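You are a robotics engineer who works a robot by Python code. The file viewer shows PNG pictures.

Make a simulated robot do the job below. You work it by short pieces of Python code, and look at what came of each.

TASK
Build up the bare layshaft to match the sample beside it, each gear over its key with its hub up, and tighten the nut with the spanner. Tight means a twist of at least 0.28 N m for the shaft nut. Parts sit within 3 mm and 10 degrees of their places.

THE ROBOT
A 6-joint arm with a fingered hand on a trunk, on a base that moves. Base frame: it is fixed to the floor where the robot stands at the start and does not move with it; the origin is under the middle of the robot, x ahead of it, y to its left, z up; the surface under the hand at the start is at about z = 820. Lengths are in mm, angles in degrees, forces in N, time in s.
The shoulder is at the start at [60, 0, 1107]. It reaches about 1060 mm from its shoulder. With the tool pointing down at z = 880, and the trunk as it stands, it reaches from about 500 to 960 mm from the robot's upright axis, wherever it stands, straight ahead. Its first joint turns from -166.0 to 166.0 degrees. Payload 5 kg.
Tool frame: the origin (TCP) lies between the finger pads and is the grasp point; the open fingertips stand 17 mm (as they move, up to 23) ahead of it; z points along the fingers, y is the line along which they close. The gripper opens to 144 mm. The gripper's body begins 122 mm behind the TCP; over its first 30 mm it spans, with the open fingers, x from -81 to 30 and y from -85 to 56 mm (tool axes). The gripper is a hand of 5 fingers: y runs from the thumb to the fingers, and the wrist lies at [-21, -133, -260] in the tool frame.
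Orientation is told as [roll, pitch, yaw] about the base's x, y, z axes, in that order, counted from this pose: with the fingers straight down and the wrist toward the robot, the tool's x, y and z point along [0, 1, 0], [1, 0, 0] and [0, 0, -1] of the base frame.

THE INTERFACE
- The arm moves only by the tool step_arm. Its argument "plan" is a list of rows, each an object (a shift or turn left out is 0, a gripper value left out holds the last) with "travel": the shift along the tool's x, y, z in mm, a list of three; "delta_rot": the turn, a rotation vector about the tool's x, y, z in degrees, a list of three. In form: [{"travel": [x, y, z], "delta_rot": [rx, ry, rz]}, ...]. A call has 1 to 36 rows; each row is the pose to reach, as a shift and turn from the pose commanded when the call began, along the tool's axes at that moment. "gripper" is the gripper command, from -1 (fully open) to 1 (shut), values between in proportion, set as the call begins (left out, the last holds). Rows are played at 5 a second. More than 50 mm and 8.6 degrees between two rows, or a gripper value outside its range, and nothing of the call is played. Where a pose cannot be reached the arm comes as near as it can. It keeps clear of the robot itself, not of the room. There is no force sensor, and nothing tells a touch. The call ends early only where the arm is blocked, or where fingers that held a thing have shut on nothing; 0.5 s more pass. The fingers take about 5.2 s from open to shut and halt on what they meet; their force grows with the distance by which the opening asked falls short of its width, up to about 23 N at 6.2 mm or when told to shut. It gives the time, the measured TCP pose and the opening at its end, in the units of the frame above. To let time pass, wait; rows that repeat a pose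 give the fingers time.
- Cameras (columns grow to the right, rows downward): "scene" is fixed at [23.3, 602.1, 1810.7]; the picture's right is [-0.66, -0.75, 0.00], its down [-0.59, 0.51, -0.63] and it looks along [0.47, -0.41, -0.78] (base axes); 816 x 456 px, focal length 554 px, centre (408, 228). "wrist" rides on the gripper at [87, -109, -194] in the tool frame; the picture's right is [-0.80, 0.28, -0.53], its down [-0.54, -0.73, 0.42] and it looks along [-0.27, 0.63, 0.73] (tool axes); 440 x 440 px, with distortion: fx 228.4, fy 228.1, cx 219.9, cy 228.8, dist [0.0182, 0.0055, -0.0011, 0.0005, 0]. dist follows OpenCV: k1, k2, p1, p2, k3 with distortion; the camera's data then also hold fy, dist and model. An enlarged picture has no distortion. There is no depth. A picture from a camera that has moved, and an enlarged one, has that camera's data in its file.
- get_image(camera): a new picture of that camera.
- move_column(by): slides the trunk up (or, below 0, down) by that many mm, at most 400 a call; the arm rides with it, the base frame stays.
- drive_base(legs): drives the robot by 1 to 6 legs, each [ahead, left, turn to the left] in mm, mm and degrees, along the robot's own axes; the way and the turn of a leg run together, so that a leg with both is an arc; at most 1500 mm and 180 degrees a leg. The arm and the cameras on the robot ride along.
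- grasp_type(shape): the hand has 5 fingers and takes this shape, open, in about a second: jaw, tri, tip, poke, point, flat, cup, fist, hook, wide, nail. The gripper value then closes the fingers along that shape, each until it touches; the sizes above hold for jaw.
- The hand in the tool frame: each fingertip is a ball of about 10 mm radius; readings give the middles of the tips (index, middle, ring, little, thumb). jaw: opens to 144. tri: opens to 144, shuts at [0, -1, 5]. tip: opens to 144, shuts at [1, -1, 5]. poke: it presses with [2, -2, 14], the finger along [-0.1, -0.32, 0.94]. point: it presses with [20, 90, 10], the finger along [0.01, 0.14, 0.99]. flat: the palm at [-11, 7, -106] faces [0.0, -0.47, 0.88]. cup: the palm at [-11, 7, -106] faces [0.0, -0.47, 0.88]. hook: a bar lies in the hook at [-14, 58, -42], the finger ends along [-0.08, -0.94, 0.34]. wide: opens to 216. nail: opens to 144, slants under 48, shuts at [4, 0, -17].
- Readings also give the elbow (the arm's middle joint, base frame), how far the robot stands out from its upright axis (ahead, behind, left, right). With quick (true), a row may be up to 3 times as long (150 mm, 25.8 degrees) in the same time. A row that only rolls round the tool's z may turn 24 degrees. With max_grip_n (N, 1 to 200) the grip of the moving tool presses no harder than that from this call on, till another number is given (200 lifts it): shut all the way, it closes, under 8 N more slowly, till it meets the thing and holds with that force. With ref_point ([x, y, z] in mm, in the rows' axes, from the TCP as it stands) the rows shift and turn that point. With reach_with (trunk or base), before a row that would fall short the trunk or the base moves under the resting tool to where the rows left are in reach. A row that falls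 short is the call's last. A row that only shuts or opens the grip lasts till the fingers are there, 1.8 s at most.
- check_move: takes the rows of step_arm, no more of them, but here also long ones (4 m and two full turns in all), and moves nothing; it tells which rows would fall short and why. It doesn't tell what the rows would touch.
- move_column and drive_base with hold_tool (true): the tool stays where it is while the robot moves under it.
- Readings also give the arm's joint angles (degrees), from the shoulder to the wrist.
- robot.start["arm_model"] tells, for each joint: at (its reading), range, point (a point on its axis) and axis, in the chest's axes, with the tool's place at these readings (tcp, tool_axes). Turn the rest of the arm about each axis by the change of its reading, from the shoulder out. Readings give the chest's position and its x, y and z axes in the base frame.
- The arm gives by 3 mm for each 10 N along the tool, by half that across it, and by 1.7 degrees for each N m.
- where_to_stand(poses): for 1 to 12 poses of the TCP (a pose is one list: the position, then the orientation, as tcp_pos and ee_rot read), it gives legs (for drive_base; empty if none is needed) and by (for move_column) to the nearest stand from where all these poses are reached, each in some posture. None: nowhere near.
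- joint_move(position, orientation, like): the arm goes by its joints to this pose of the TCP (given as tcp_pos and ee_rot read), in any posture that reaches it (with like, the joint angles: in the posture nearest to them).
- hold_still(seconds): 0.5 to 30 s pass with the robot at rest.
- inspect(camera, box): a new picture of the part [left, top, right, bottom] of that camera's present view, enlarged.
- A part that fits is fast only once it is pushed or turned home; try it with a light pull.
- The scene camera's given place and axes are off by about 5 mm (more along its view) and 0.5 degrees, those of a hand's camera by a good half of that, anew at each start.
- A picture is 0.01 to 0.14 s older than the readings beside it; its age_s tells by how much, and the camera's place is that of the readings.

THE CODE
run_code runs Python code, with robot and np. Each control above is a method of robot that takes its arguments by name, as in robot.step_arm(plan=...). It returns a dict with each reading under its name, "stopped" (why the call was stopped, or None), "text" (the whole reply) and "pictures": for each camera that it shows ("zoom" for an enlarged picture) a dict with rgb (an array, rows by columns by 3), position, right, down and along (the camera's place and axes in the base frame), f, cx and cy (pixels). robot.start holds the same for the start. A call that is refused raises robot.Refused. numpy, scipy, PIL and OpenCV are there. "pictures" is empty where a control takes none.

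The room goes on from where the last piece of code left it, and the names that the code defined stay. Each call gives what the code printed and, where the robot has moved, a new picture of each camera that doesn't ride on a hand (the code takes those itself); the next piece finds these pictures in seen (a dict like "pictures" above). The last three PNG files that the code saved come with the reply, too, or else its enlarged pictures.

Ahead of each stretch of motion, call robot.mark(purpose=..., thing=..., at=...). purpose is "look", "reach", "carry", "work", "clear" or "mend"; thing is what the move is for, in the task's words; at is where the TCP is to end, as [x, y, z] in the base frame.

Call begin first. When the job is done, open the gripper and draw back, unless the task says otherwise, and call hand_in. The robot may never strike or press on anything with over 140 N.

Request:
begin()

```text
The code runs in /workdir/runs/start0.
clock: 0.0
tcp_pos: [485.8, -187.9, 1222.8]
ee_rot: [0.0, 0.0, 0.0]
grip_width: 143.5
shape: jaw
fingertips: [[9.0, 80.7, 5.7], [-16.2, 81.5, 6.1], [-39.9, 83.8, 0.0], [-60.7, 79.8, -25.3], [0.3, -83.2, 2.6]]
joint angles: [35.5, -14.6, 0.0, 106.8, 5.2, 69.0, -61.8]
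elbow: [18.4, 30.1, 1460.8]
trunk travel left (down, up): [-516.0, 74.0]
robot x, y, heading: [-2.1, -0.1, -0.1]
stands out: [594.0, 319.0, 319.0, 319.0]
chest position: [1.1, -0.7, 1106.8]
chest axes: [[1.0, 0.0, -0.0003], [0.0, 1.0, 0.0], [0.0003, 0.0, 1.0]]
at 0 s; pictures: scene
```

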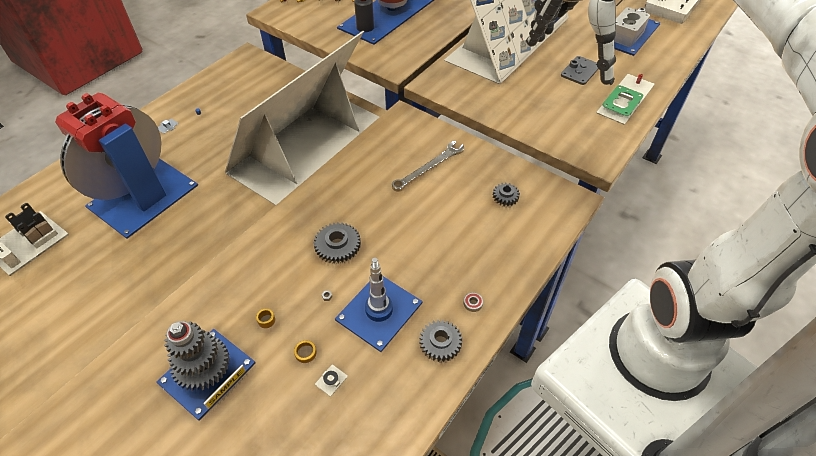

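```python
from PIL import Image
import json
print({k:v for k,v in robot.start.items() if k not in('pictures',)})
def save(p,name,scale=1):
    im=Image.fromarray(np.asarray(p['rgb']).astype(np.uint8))
    if scale!=1: im=im.resize((int(im.width*scale),int(im.height*scale)),Image.LANCZOS)
    im.save(name)
def zoom(box,name,cam='scene'):
    r=robot.inspect(camera=cam,box=box)
    p=r['pictures']['zoom']; save(p,name); return p
z1=zoom([140,300,276,420],'z1.png')
z2=zoom([320,245,440,355],'z2.png')
z3=zoom([240,270,376,400],'z3.png')
print({k:(v if k!='rgb' else v.shape) for k,v in z1.items()})
```

```text
{'stopped': None, 'text': 'clock: 0.0\ntcp_pos: [485.8, -187.9, 1222.8]\nee_rot: [0.0, 0.0, 0.0]\ngrip_width: 143.5\nshape: jaw\nfingertips: [[9.0, 80.7, 5.7], [-16.2, 81.5, 6.1], [-39.9, 83.8, 0.0], [-60.7, 79.8, -25.3], [0.3, -83.2, 2.6]]\njoint angles: [35.5, -14.6, 0.0, 106.8, 5.2, 69.0, -61.8]\nelbow: [18.4, 30.1, 1460.8]\ntrunk travel left (down, up): [-516.0, 74.0]\nrobot x, y, heading: [-2.1, -0.1, -0.1]\nstands out: [594.0, 319.0, 319.0, 319.0]\nchest position: [1.1, -0.7, 1106.8]\nchest axes: [[1.0, 0.0, -0.0003], [0.0, 1.0, 0.0], [0.0003, 0.0, 1.0]]', 'clock': 0.0, 'tcp_pos': [485.8, -187.9, 1222.8], 'ee_rot': [0.0, 0.0, 0.0], 'grip_width': 143.5, 'shape': 'jaw', 'fingertips': [[9.0, 80.7, 5.7], [-16.2, 81.5, 6.1], [-39.9, 83.8, 0.0], [-60.7, 79.8, -25.3], [0.3, -83.2, 2.6]], 'joint angles': [35.5, -14.6, 0.0, 106.8, 5.2, 69.0, -61.8], 'elbow': [18.4, 30.1, 1460.8], 'trunk travel left (down, up)': [-516.0, 74.0], 'robot x, y, heading': [-2.1, -0.1, -0.1], 'stands out': [594.0, 319.0, 319.0, 319.0], 'chest position': [1.1, -0.7, 1106.8], 'chest axes': [[1.0, 0.0, -0.0003], [0.0, 1.0, 0.0], [0.0003, 0.0, 1.0]], 'arm_model': {'at': [35.52, -14.65, 0.0, 106.8, 5.2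, 68.96, -61.76], 'range': [[-164.0, 164.0], [-84.0, 118.0], [0.0, 0.0], [2.0, 147.0], [-164.0, 164.0], [-164.0, 164.0], [-172.0, 172.0]], 'point': [[59.7, 0.0, -171.4], [59.6, 0.0, 0.3], [37.8, 15.6, 102.9], [17.5, 29.9, 352.4], [125.5, -47.1, 386.6], [352.4, -209.1, 376.2], [394.6, -209.1, 320.3]], 'axis': [[0.0003, 0.0, -1.0], [0.581, 0.8139, 0.0002], [0.0, 0.0, 0.0], [0.581, 0.8139, 0.0002], [0.8134, -0.5806, -0.0372], [0.9102, 0.4098, 0.0599], [0.6021, 0.0, -0.7985]], 'slides': [False, False, False, False, False, False, False], 'tcp': [485.8, -187.8, 116.1], 'tool_axes': [[-0.0001, 1.0, 0.0], [1.0, 0.0001, 0.0003], [0.0003, 0.0, -1.0]]}}
{'position': array([  23.3,  602.1, 1810.7]), 'right': array([-0.6579, -0.7531,  0.    ]), 'down': array([-0.5866,  0.5125, -0.6271]), 'along': array([ 0.4723, -0.4125, -0.779 ]), 'f': 2106.4, 'cx': 1168.0, 'cy': -273.6, 'age_s': 0.053, 'rgb': (456, 816, 3)}
at 0 s; pictures: z1.png, z2.png, z3.png
```

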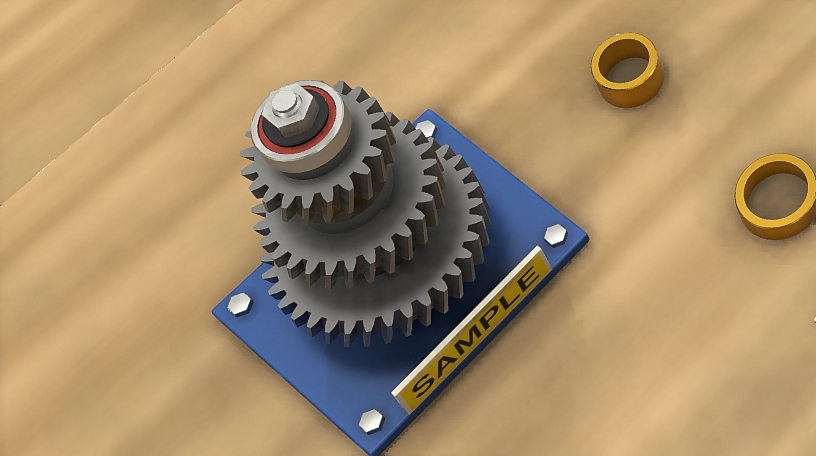

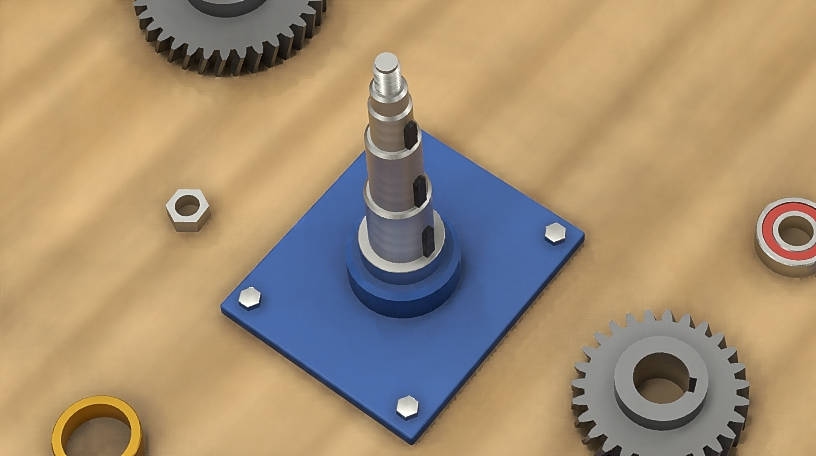

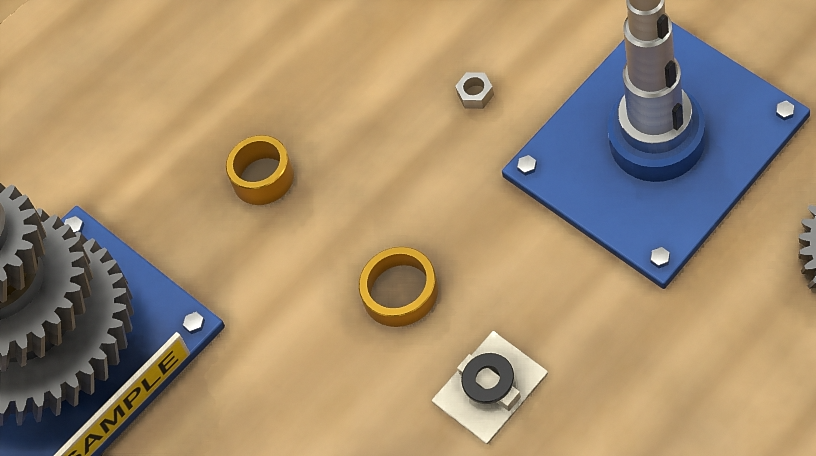

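```python
z4=zoom([305,215,375,270],'z4.png')
z5=zoom([380,130,530,215],'z5.png')
z6=zoom([410,285,500,370],'z6.png')
```

```text
at 0 s; pictures: z4.png, z5.png, z6.png
```

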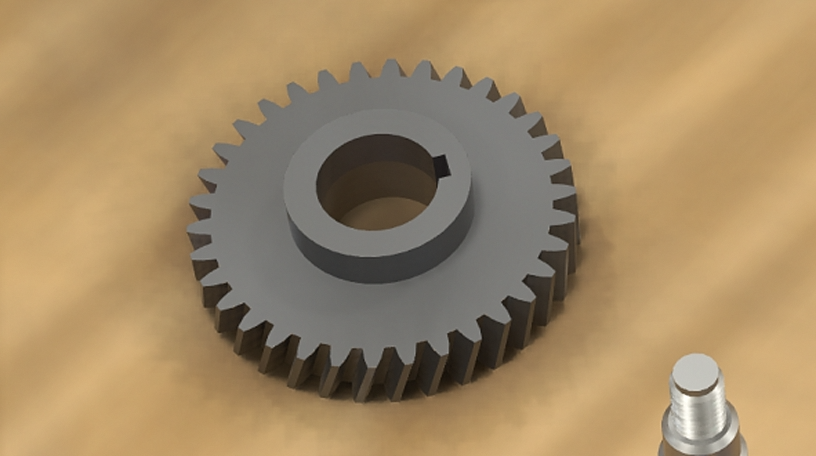

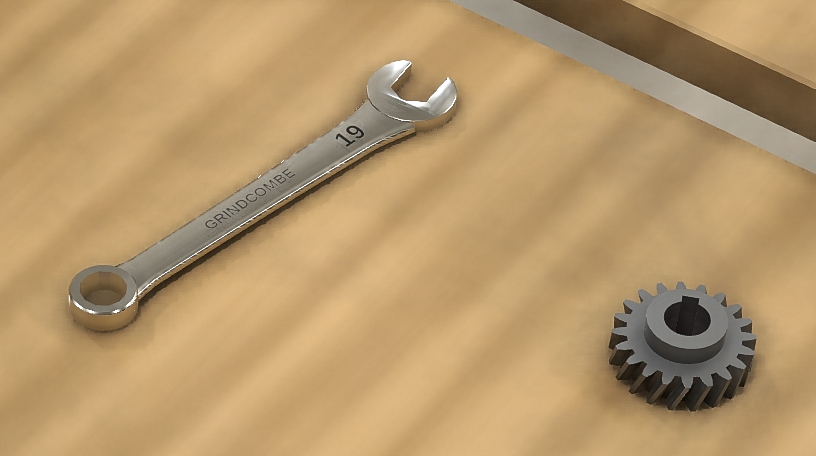

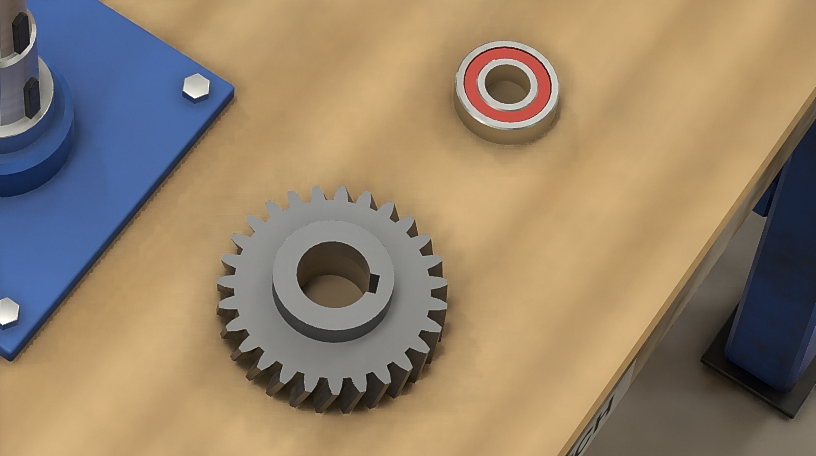

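```python
w=robot.get_image(camera='wrist')['pictures']['wrist']; save(w,'w.png',2)
print({k:(v if k!='rgb' else v.shape) for k,v in w.items()})
s0=robot.get_image(camera='scene')['pictures']['scene']; save(s0,'s.png',2)
print({k:(v if k!='rgb' else v.shape) for k,v in s0.items()})
z7=zoom([155,315,235,395],'z7.png')
```

```text
{'position': array([ 376.5, -100.7, 1417.2]), 'right': array([ 0.2839, -0.7963,  0.5341]), 'down': array([-0.7255, -0.5426, -0.4233]), 'along': array([ 0.627 , -0.2673, -0.7317]), 'f': 228.4, 'cx': 219.9, 'cy': 228.8, 'fy': 228.1, 'dist': array([ 0.0182,  0.0055, -0.0011,  0.0005,  0.    ]), 'model': 'radial', 'age_s': 0.038, 'rgb': (440, 440, 3)}
{'position': array([  23.3,  602.1, 1810.7]), 'right': array([-0.6579, -0.7531,  0.    ]), 'down': array([-0.5866,  0.5125, -0.6271]), 'along': array([ 0.4723, -0.4125, -0.779 ]), 'f': 554.3, 'cx': 408.0, 'cy': 228.0, 'age_s': 0.053, 'rgb': (456, 816, 3)}
at 0 s; pictures: w.png, s.png, z7.png
```

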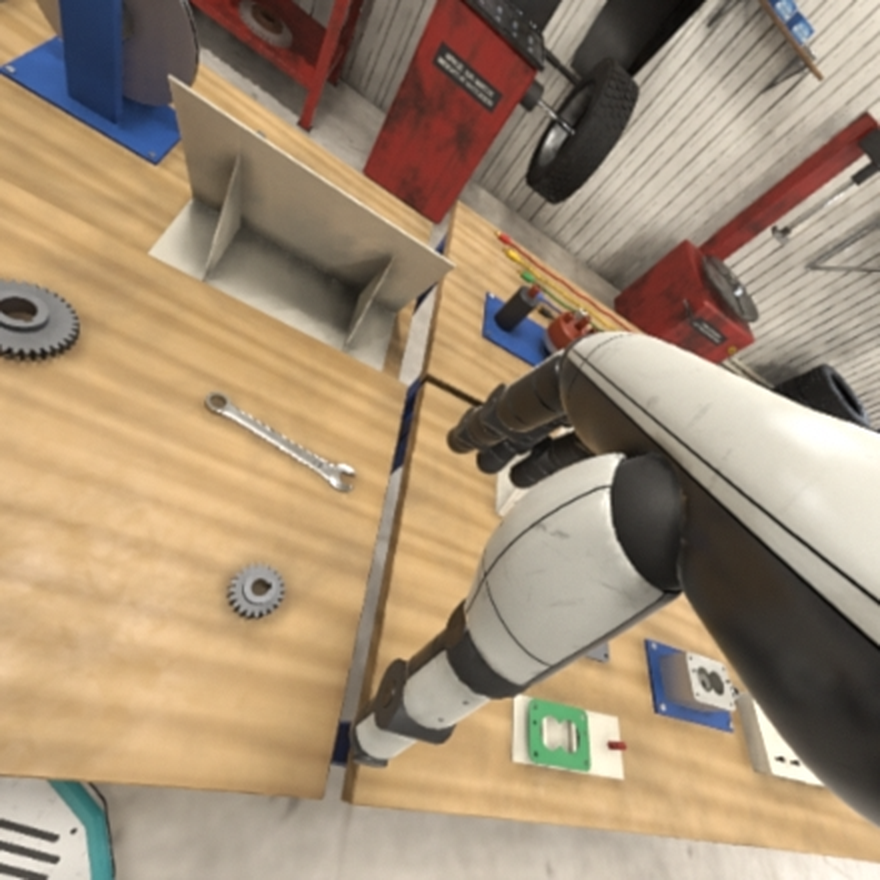

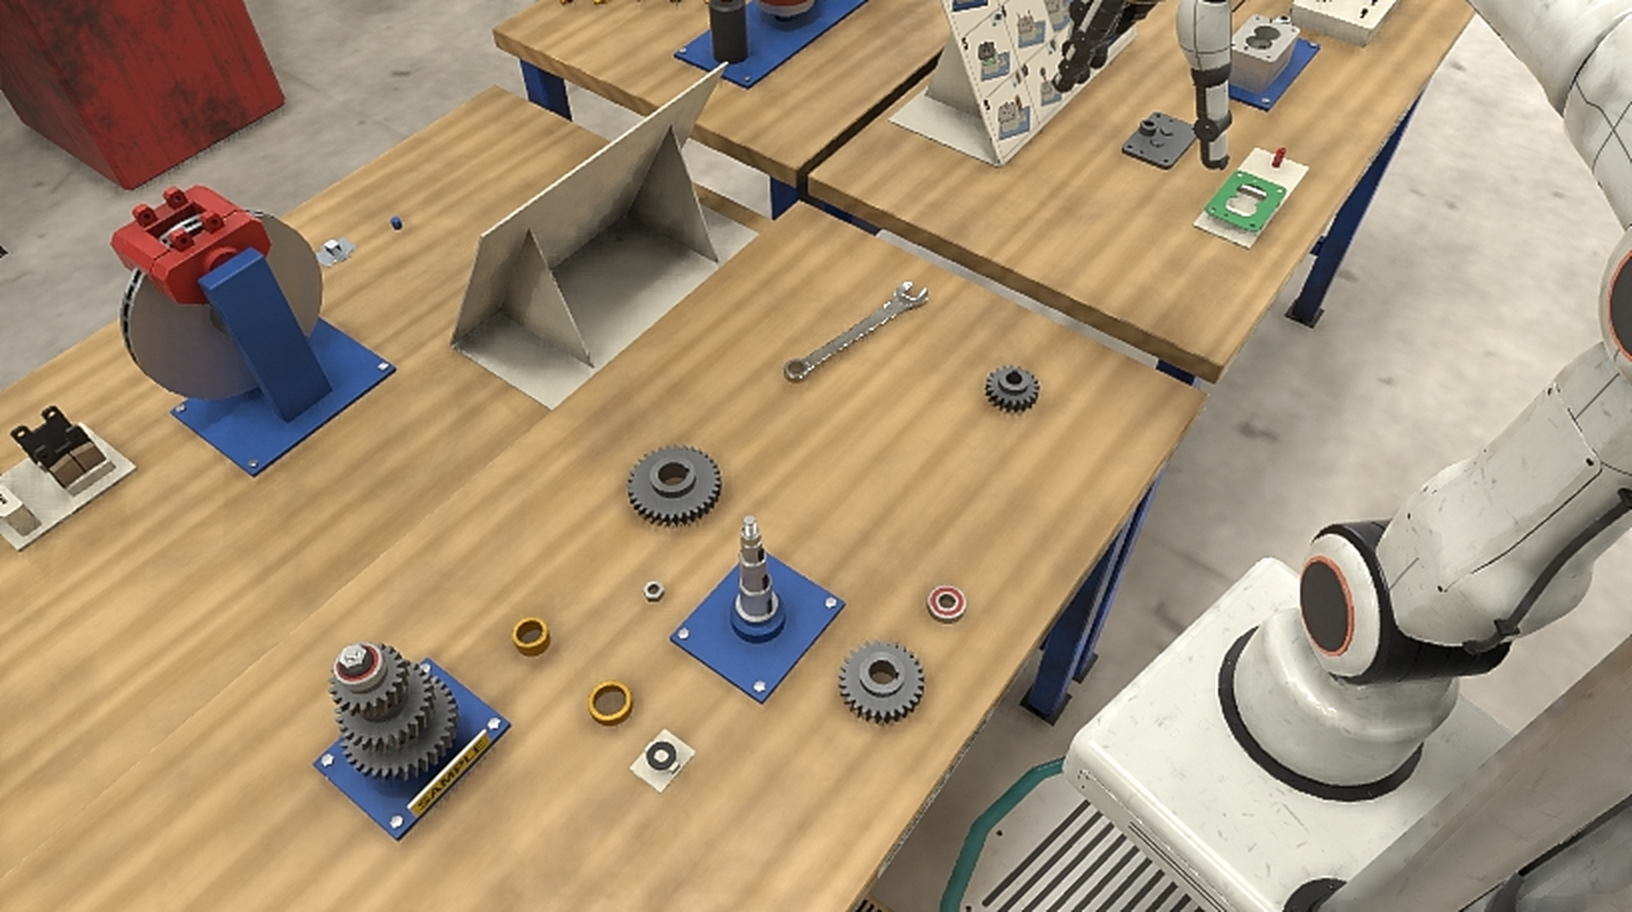

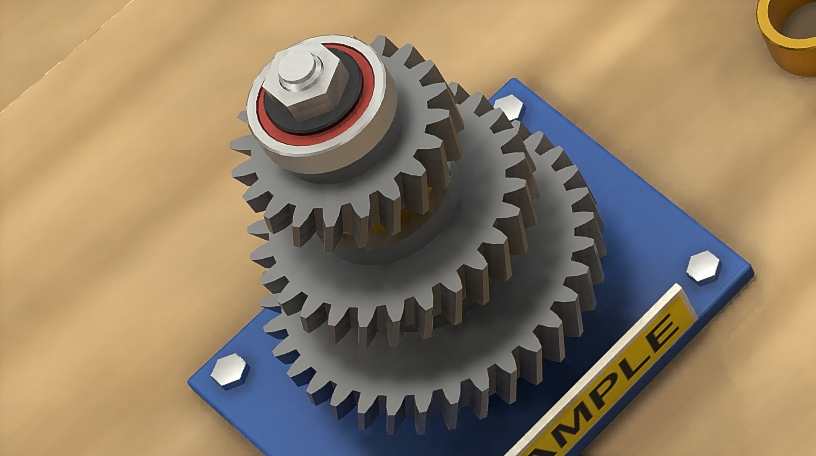

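```python
import cv2
from scipy.spatial.transform import Rotation as Rot
from scipy.optimize import least_squares
np.set_printoptions(precision=2,suppress=True)
def proj(p,X):
    X=np.atleast_2d(np.array(X,float))-np.array(p['position'])
    z=X@np.array(p['along']); x=X@np.array(p['right'])/z; y=X@np.array(p['down'])/z
    if p.get('dist') is not None:
        k1,k2,p1,p2,k3=p['dist']; r2=x*x+y*y; g=1+k1*r2+k2*r2**2+k3*r2**3
        x,y=x*g+2*p1*x*y+p2*(r2+2*x*x), y*g+p1*(r2+2*y*y)+2*p2*x*y
    return np.stack([p['cx']+p['f']*x,p['cy']+p.get('fy',p['f'])*y],1)
def ray(p,uv):
    x=(uv[0]-p['cx'])/p['f']; y=(uv[1]-p['cy'])/p.get('fy',p['f'])
    if p.get('dist') is not None:
        q=cv2.undistortPoints(np.array([[[x,y]]],float),np.eye(3),np.array(p['dist'],float))[0,0]; x,y=q
    d=np.array(p['along'])+x*np.array(p['right'])+y*np.array(p['down'])
    return np.array(p['position'],float),d/np.linalg.norm(d)
def bp(p,uv,z):
    o,d=ray(p,uv); return o+d*(z-o[2])/d[2]
def tri(obs):
    A=np.zeros((3,3));b=np.zeros(3)
    for p,uv in obs:
        o,d=ray(p,uv);M=np.eye(3)-np.outer(d,d);A+=M;b+=M@o
    X=np.linalg.solve(A,b)
    return X,[np.linalg.norm(np.cross(X-ray(p,uv)[0],ray(p,uv)[1])) for p,uv in obs]
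print('biggear',bp(z4,(378,182),845))
print('mid',bp(z6,(334,274),845)); print('bearing',bp(z6,(507,84),832)); print('small',bp(z5,(687,316),845))
print('ring',bp(z5,(103,288),828),'open',bp(z5,(420,85),828))
print('shaft base',bp(z2,(402,236),850)); print('nut',bp(z2,(187,205),830))
print('sp small',bp(z3,(258,162),835),'sp big',bp(z3,(398,281),832),'washer',bp(z3,(488,376),830))
for uv in [(221,306),(412,439),(585,233),(421,128)]: print(bp(z2,uv,826))
print('tri ring',tri([(z5,(103,288)),(w,(217/2,402/2))]))
print('tri small',tri([(z5,(687,316)),(w,(260/2,585/2))]))
print('tri big',tri([(z4,(378,182)),(w,(17/2,307/2))]))
zs1=zoom([345,252,411,290],'z1.png')
zs2=zoom([345,285,411,325],'z2.png')
zw=zoom([80,180,200,320],'z3.png','wrist')
```

```text
biggear [693.72 226.5  845.  ]
mid [364.6  218.85 845.  ]
bearing [384.38 108.62 832.  ]
small [ 543.97 -164.31  845.  ]
ring [739.07   8.78 828.  ] open [ 740.64 -193.35  828.  ]
shaft base [501.08 263.41 850.  ]
nut [595.62 325.89 830.  ]
sp small [632.24 449.98 835.  ] sp big [519.69 431.5  832.  ] washer [443.46 426.52 830.  ]
[540.32 346.15 826.  ]
[424.81 320.94 826.  ]
[454.49 185.32 826.  ]
[556.5  206.84 826.  ]
tri ring (array([733.16,  13.7 , 836.16]), [np.float64(0.027967795527628906), np.float64(0.02796779552752975)])
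tri small (array([ 541.65, -157.74,  852.97]), [np.float64(1.8937298267470477), np.float64(1.8937298267469298)])
tri big (array([691.22, 228.76, 851.14]), [np.float64(1.458483368223359), np.float64(1.4584833682233735)])
at 0 s; pictures: z1.png, z2.png, z3.png
```

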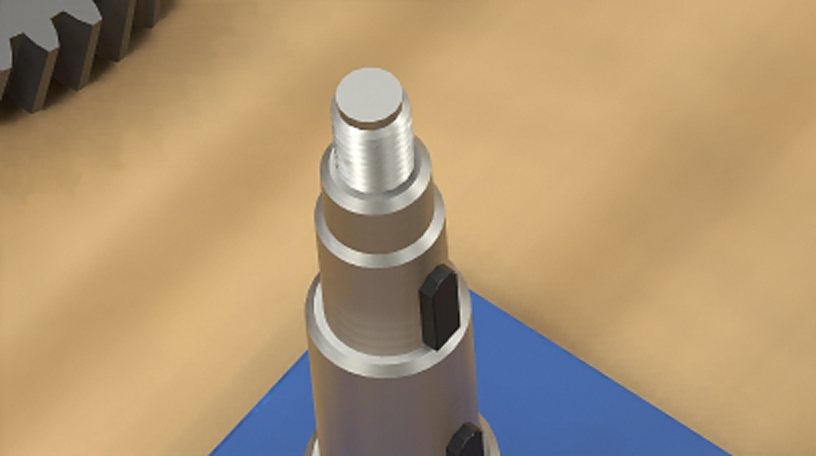

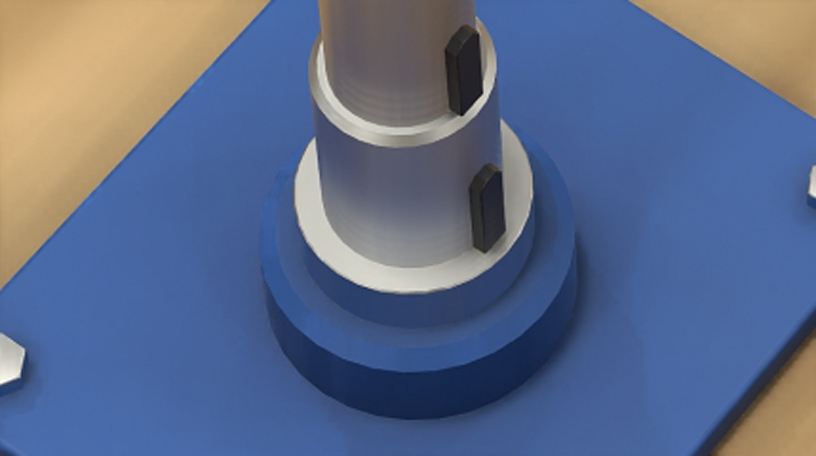

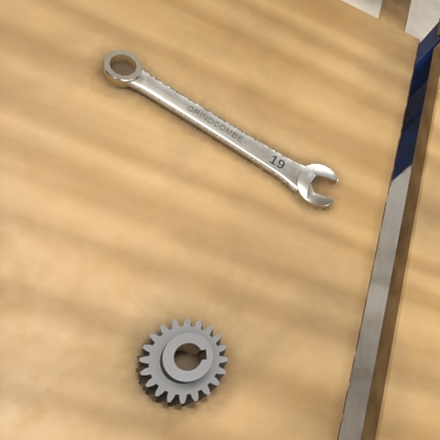

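```python
from scipy.ndimage import map_coordinates, gaussian_filter
def circ(c,r,a=None):
    if a is None: a=np.arange(0,360,3)
    a=np.radians(a); return np.array(c,float)+np.stack([r*np.cos(a),r*np.sin(a),0*a],1)
def overlay(p,curves,name,scale=2,pts=(),crop=None):
    im=cv2.resize(np.asarray(p['rgb']).astype(np.uint8),None,fx=scale,fy=scale,interpolation=cv2.INTER_CUBIC)
    cols=[(255,0,0),(0,255,0),(0,255,255),(255,0,255),(255,255,0)]
    for i,C in enumerate(curves):
        for u in proj(p,C):
            if np.all(np.abs(u)<5000): cv2.circle(im,(int(round(u[0]*scale-.5)),int(round(u[1]*scale-.5))),1,cols[i%5],-1)
    for X in pts:
        u=proj(p,X)[0]; cv2.drawMarker(im,(int(u[0]*scale),int(u[1]*scale)),(255,0,0),cv2.MARKER_CROSS,12,1)
    if crop is not None: im=im[crop[1]*scale:crop[3]*scale,crop[0]*scale:crop[2]*scale]
    Image.fromarray(im).save(name)
def fitpts(p,uvs,z):
    P=np.array([bp(p,u,z)[:2] for u in uvs])
    A=np.c_[2*P,np.ones(len(P))]; s=np.linalg.lstsq(A,(P**2).sum(1),rcond=None)[0]
    r=np.sqrt(s[2]+s[0]**2+s[1]**2); return np.array([s[0],s[1],z]),r
def edges(p,c,r,ang=None,w=5,sig=1.0):
    if ang is None: ang=np.arange(0,360,5)
    img=gaussian_filter(np.asarray(p['rgb']).astype(float),(sig,sig,0))
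    U=proj(p,circ(c,r,ang)); T=proj(p,circ(c,r,np.array(ang)+0.5))-U; T/=np.linalg.norm(T,axis=1)[:,None]; N=np.c_[T[:,1],-T[:,0]]
    s=np.arange(-w,w+.01,.25); out=[]
    for u,n in zip(U,N):
        q=u+s[:,None]*n-0.5
        if q.min()<1 or q[:,0].max()>img.shape[1]-2 or q[:,1].max()>img.shape[0]-2: continue
        v=np.stack([map_coordinates(img[...,k],[q[:,1],q[:,0]],order=1) for k in range(3)],1)
        g=np.linalg.norm(v[4:]-v[:-4],axis=1); k=g.argmax()
        if 0<k<len(g)-1 and g[k]>4: out.append(u+s[k+2]*n)
    return np.array(out)
def fitc(p,c,r,ang=None,w=5,fixr=False,it=3):
    c=np.array(c,float)
    for i in range(it):
        E=edges(p,c,r,ang,w if i==0 else min(w,3))
        P=np.array([bp(p,u,c[2])[:2] for u in E])
        s=least_squares(lambda x:np.linalg.norm(P-x[:2],axis=1)-(r if fixr else x[2]),[c[0],c[1],r],loss='cauchy',f_scale=0.1)
        c=np.array([s.x[0],s.x[1],c[2]]); r=r if fixr else s.x[2]
    return c,r,np.median(np.abs(s.fun)),len(E)
c,r=fitpts(z4,[(316,184),(378,134),(378,230),(438,190)],848); print('big bore',fitc(z4,c,r))
c,r=fitpts(z4,[(284,188),(378,257),(471,180),(380,109)],848); print('big hub',c,r)
c,r=fitpts(z4,[(187,230),(392,59),(576,190),(366,368),(245,330),(520,96)],838); print('big tip',c,r)
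# shaft rings, on the axis through the plate middle
ax=np.array([497.4,265.7])
def onaxis(p,uvs,ax):
    def f(x): return [np.linalg.norm(bp(p,u,x[0])[:2]-ax-x[2]*np.array([.58,.815]))-x[1] for u in uvs]
    s=least_squares(f,[900,10,0]); return s.x
print('tip',onaxis(zs1,[(336,95),(370,68),(403,95),(370,122)],ax))
print('brg seat top',onaxis(zs1,[(321,172),(433,168),(378,214),(340,203),(415,201)],ax))
print('s3 top',onaxis(zs1,[(314,215),(446,212),(380,267),(335,253),(425,253)],ax))
print('s2 top',onaxis(zs1,[(305,310),(472,305),(388,377),(330,358),(445,358)],ax))
print('s1 top',onaxis(zs2,[(309,68),(497,66),(403,147),(335,123),(470,123)],ax))
print('collar top',onaxis(zs2,[(295,190),(533,188),(413,293),(330,263),(500,260)],ax))
print('boss bottom',onaxis(zs2,[(263,290),(578,280),(418,419),(310,382),(530,378)],ax))
```

```text
big bore (array([691.77, 227.79, 848.  ]), np.float64(16.267506556247326), np.float64(0.038428056166516456), 70)
big hub [691.67 227.77 848.  ] 24.849990175101482
big tip [690.41 228.36 838.  ] 51.84125688356105
tip [1001.16    4.98    1.01]
brg seat top [917.32  41.44   4.03]
s3 top [970.25  10.1    0.76]
s2 top [867.04  46.25   5.35]
s1 top [898.21  15.97   0.36]
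collar top [858.46  20.78   0.12]
boss bottom [827.54  28.11   0.3 ]
at 0 s; pictures: none, as the robot has not moved
```

```python
def onaxis(p,uvs,ax):
    c,r=fitpts(p,uvs,900); o=np.array(p['position']); d=c-o
    t=np.dot(ax-o[:2],d[:2])/np.dot(d[:2],d[:2]); return o+t*d,r*t
rings={}
for n,p,u in [('tip',zs1,[(336,95),(370,68),(403,95),(370,122)]),
 ('brg',zs1,[(321,172),(433,168),(378,214),(340,203),(415,201)]),
 ('s3',zs1,[(314,215),(446,212),(380,267),(335,253),(425,253)]),
 ('s2',zs1,[(305,310),(472,305),(388,377),(330,358),(445,358)]),
 ('s1',zs2,[(309,68),(497,66),(403,147),(335,123),(470,123)]),
 ('collar',zs2,[(295,190),(533,188),(413,293),(330,263),(500,260)])]:
    rings[n]=onaxis(p,u,ax); print(n,rings[n])
overlay(zs1,[circ(*rings[k]) for k in rings],'z1.png')
overlay(zs2,[circ(*rings[k]) for k in rings],'z2.png')
# sample
cs=[bp(z1,u,826) for u in [(212,313),(371,455),(589,235),(429,109)]]; print(np.array(cs)); axs=np.mean(cs,0)[:2]; print(axs)
for n,u in [('tip',[(279,66),(297,50),(315,66),(297,82)]),('brg top',[(247,100),(385,88),(318,35),(310,156)]),('washer',[(262,95),(362,85),(308,133),(335,126)]),
  ('g3 top',[(230,146),(461,118),(385,37),(330,226),(270,217),(420,176)]),('g2 top',[(249,252),(535,166),(365,323),(481,268),(505,108),(284,304)]),('g1 top',[(262,320),(605,220),(420,411),(540,352),(575,165),(310,384)])]:
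    print(n,onaxis(z7,u,axs))
```

```text
tip (array([ 497.98,  266.53, 1001.16]), np.float64(4.976002117034727))
brg (array([497.82, 266.3 , 982.18]), np.float64(8.484769350569202))
s3 (array([497.84, 266.32, 970.25]), np.float64(10.095696989663152))
s2 (array([497.77, 266.22, 944.33]), np.float64(13.0151008582789))
s1 (array([497.61, 265.99, 898.21]), np.float64(15.965474382215097))
collar (array([497.47, 265.79, 858.46]), np.float64(20.7790483379286))
[[650.62 676.47 826.  ]
 [535.79 651.26 826.  ]
 [564.65 515.59 826.  ]
 [681.2  541.23 826.  ]]
[608.06 596.14]
tip (array([ 608.07,  597.08, 1001.97]), np.float64(5.257554548199678))
brg top (array([608.07, 597.08, 985.01]), np.float64(19.897815444839825))
washer (array([608.07, 597.36, 987.47]), np.float64(14.251784790092195))
g3 top (array([608.06, 595.81, 962.65]), np.float64(32.085914256961466))
g2 top (array([608.06, 595.57, 919.31]), np.float64(42.4246779202295))
g1 top (array([608.05, 595.12, 874.88]), np.float64(52.058476011032624))
at 0 s; pictures: z1.png, z2.png
```

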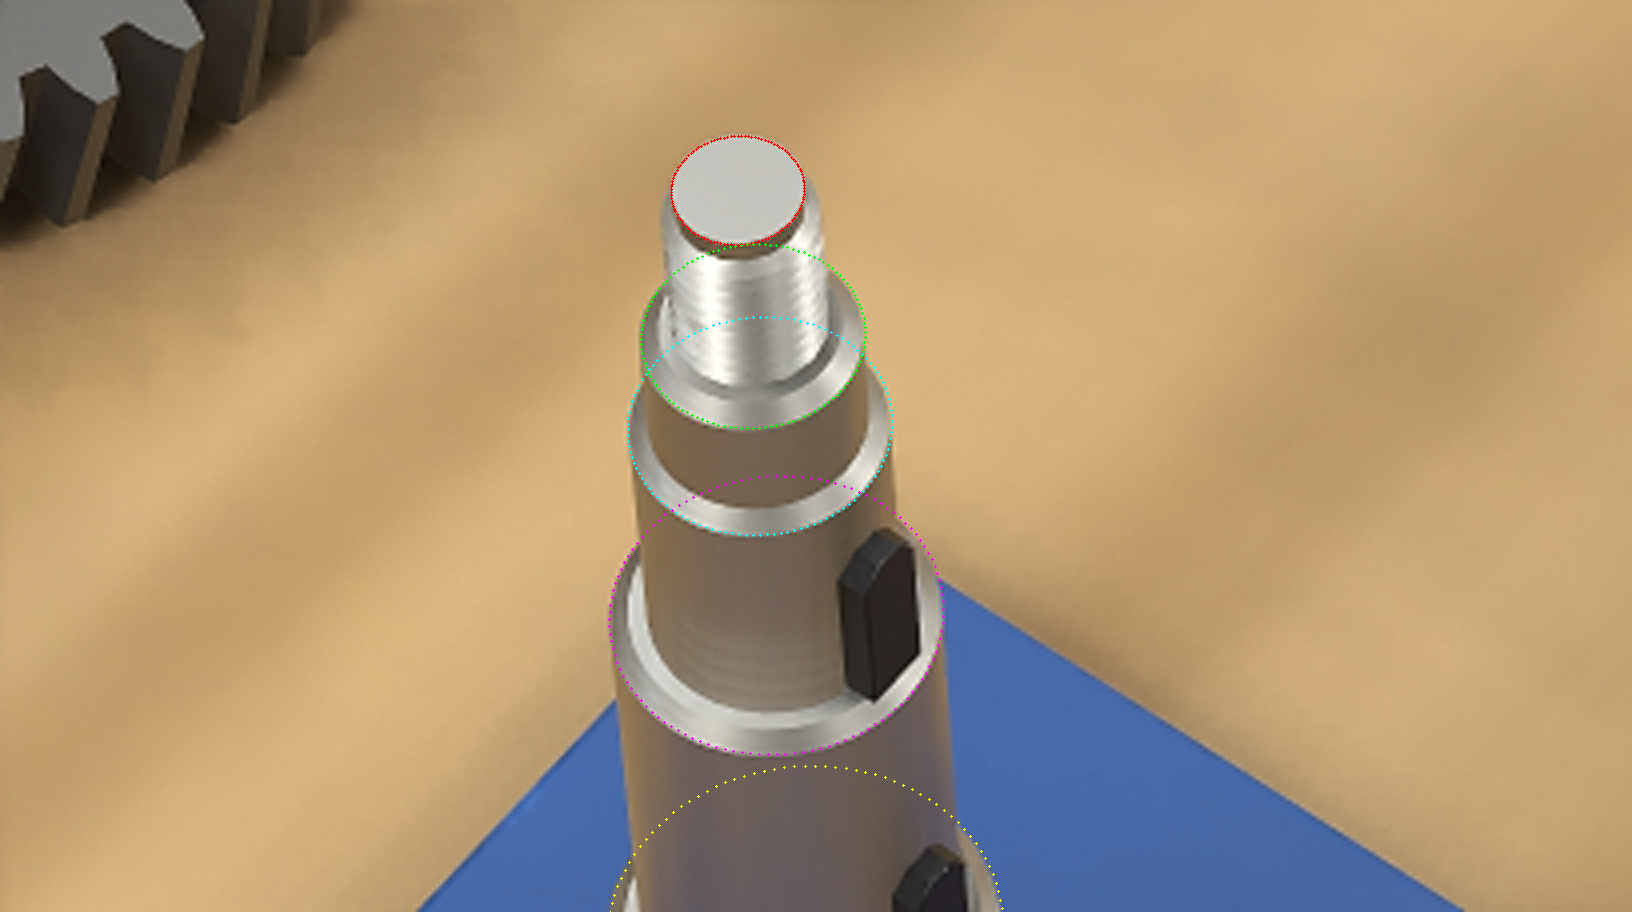

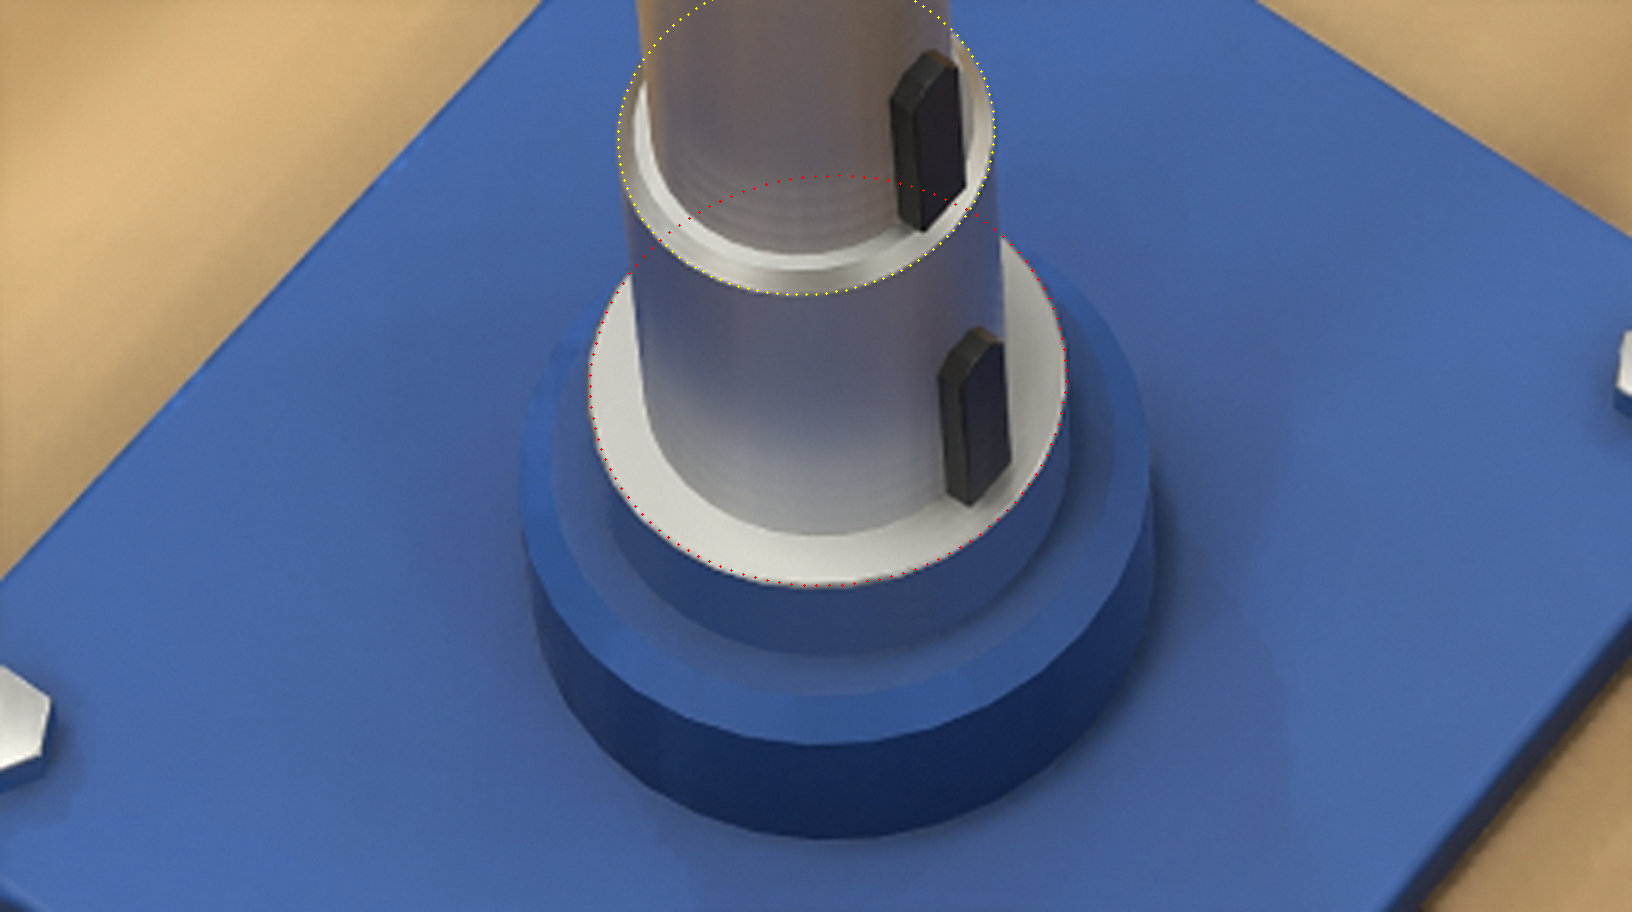

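```python
def zat(X,half,name=None,cam='scene'):
    if cam=='scene': p=s0
    else: p=robot.get_image(camera='wrist')['pictures']['wrist']
    u=proj(p,X)[0]; hx=half*(816/456 if cam=='scene' else 1)
    W,H=(816,456) if cam=='scene' else (440,440)
    b=[max(0,u[0]-hx),max(0,u[1]-half),min(W,u[0]+hx),min(H,u[1]+half)]
    q=robot.inspect(camera=cam,box=[float(v) for v in b])['pictures']['zoom']
    if name: save(q,name)
    return q
def mosaic(ps,name,cols=2):
    ims=[np.asarray(p['rgb'] if isinstance(p,dict) else p).astype(np.uint8) for p in ps]
    h=max(i.shape[0] for i in ims); w_=max(i.shape[1] for i in ims); rows=(len(ims)+cols-1)//cols
    M=np.zeros((rows*h,cols*w_,3),np.uint8)
    for k,i in enumerate(ims): M[k//cols*h:k//cols*h+i.shape[0],k%cols*w_:k%cols*w_+i.shape[1]]=i
    Image.fromarray(M).save(name)
zr=zat([739,0,828],16); zo=zat([740,-185,828],16); zwa=zat([443,426,826],18); zn=zat([595,326,826],12)
mosaic([zr,zo,zwa,zn],'z1.png')
zg2=zat([364,219,840],26); zg3=zat([544,-164,838],18); zsp1=zat([520,431,826],16); zsp2=zat([632,450,828],16); zb=zat([384,108,826],16)
mosaic([zg2,zg3,zsp1,zsp2],'z2.png')
zh=zoom([510,0,680,95],'z3.png')
mosaic([zb,zh],'z3.png')
```

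```text
at 0 s; pictures: z1.png, z2.png, z3.png
```

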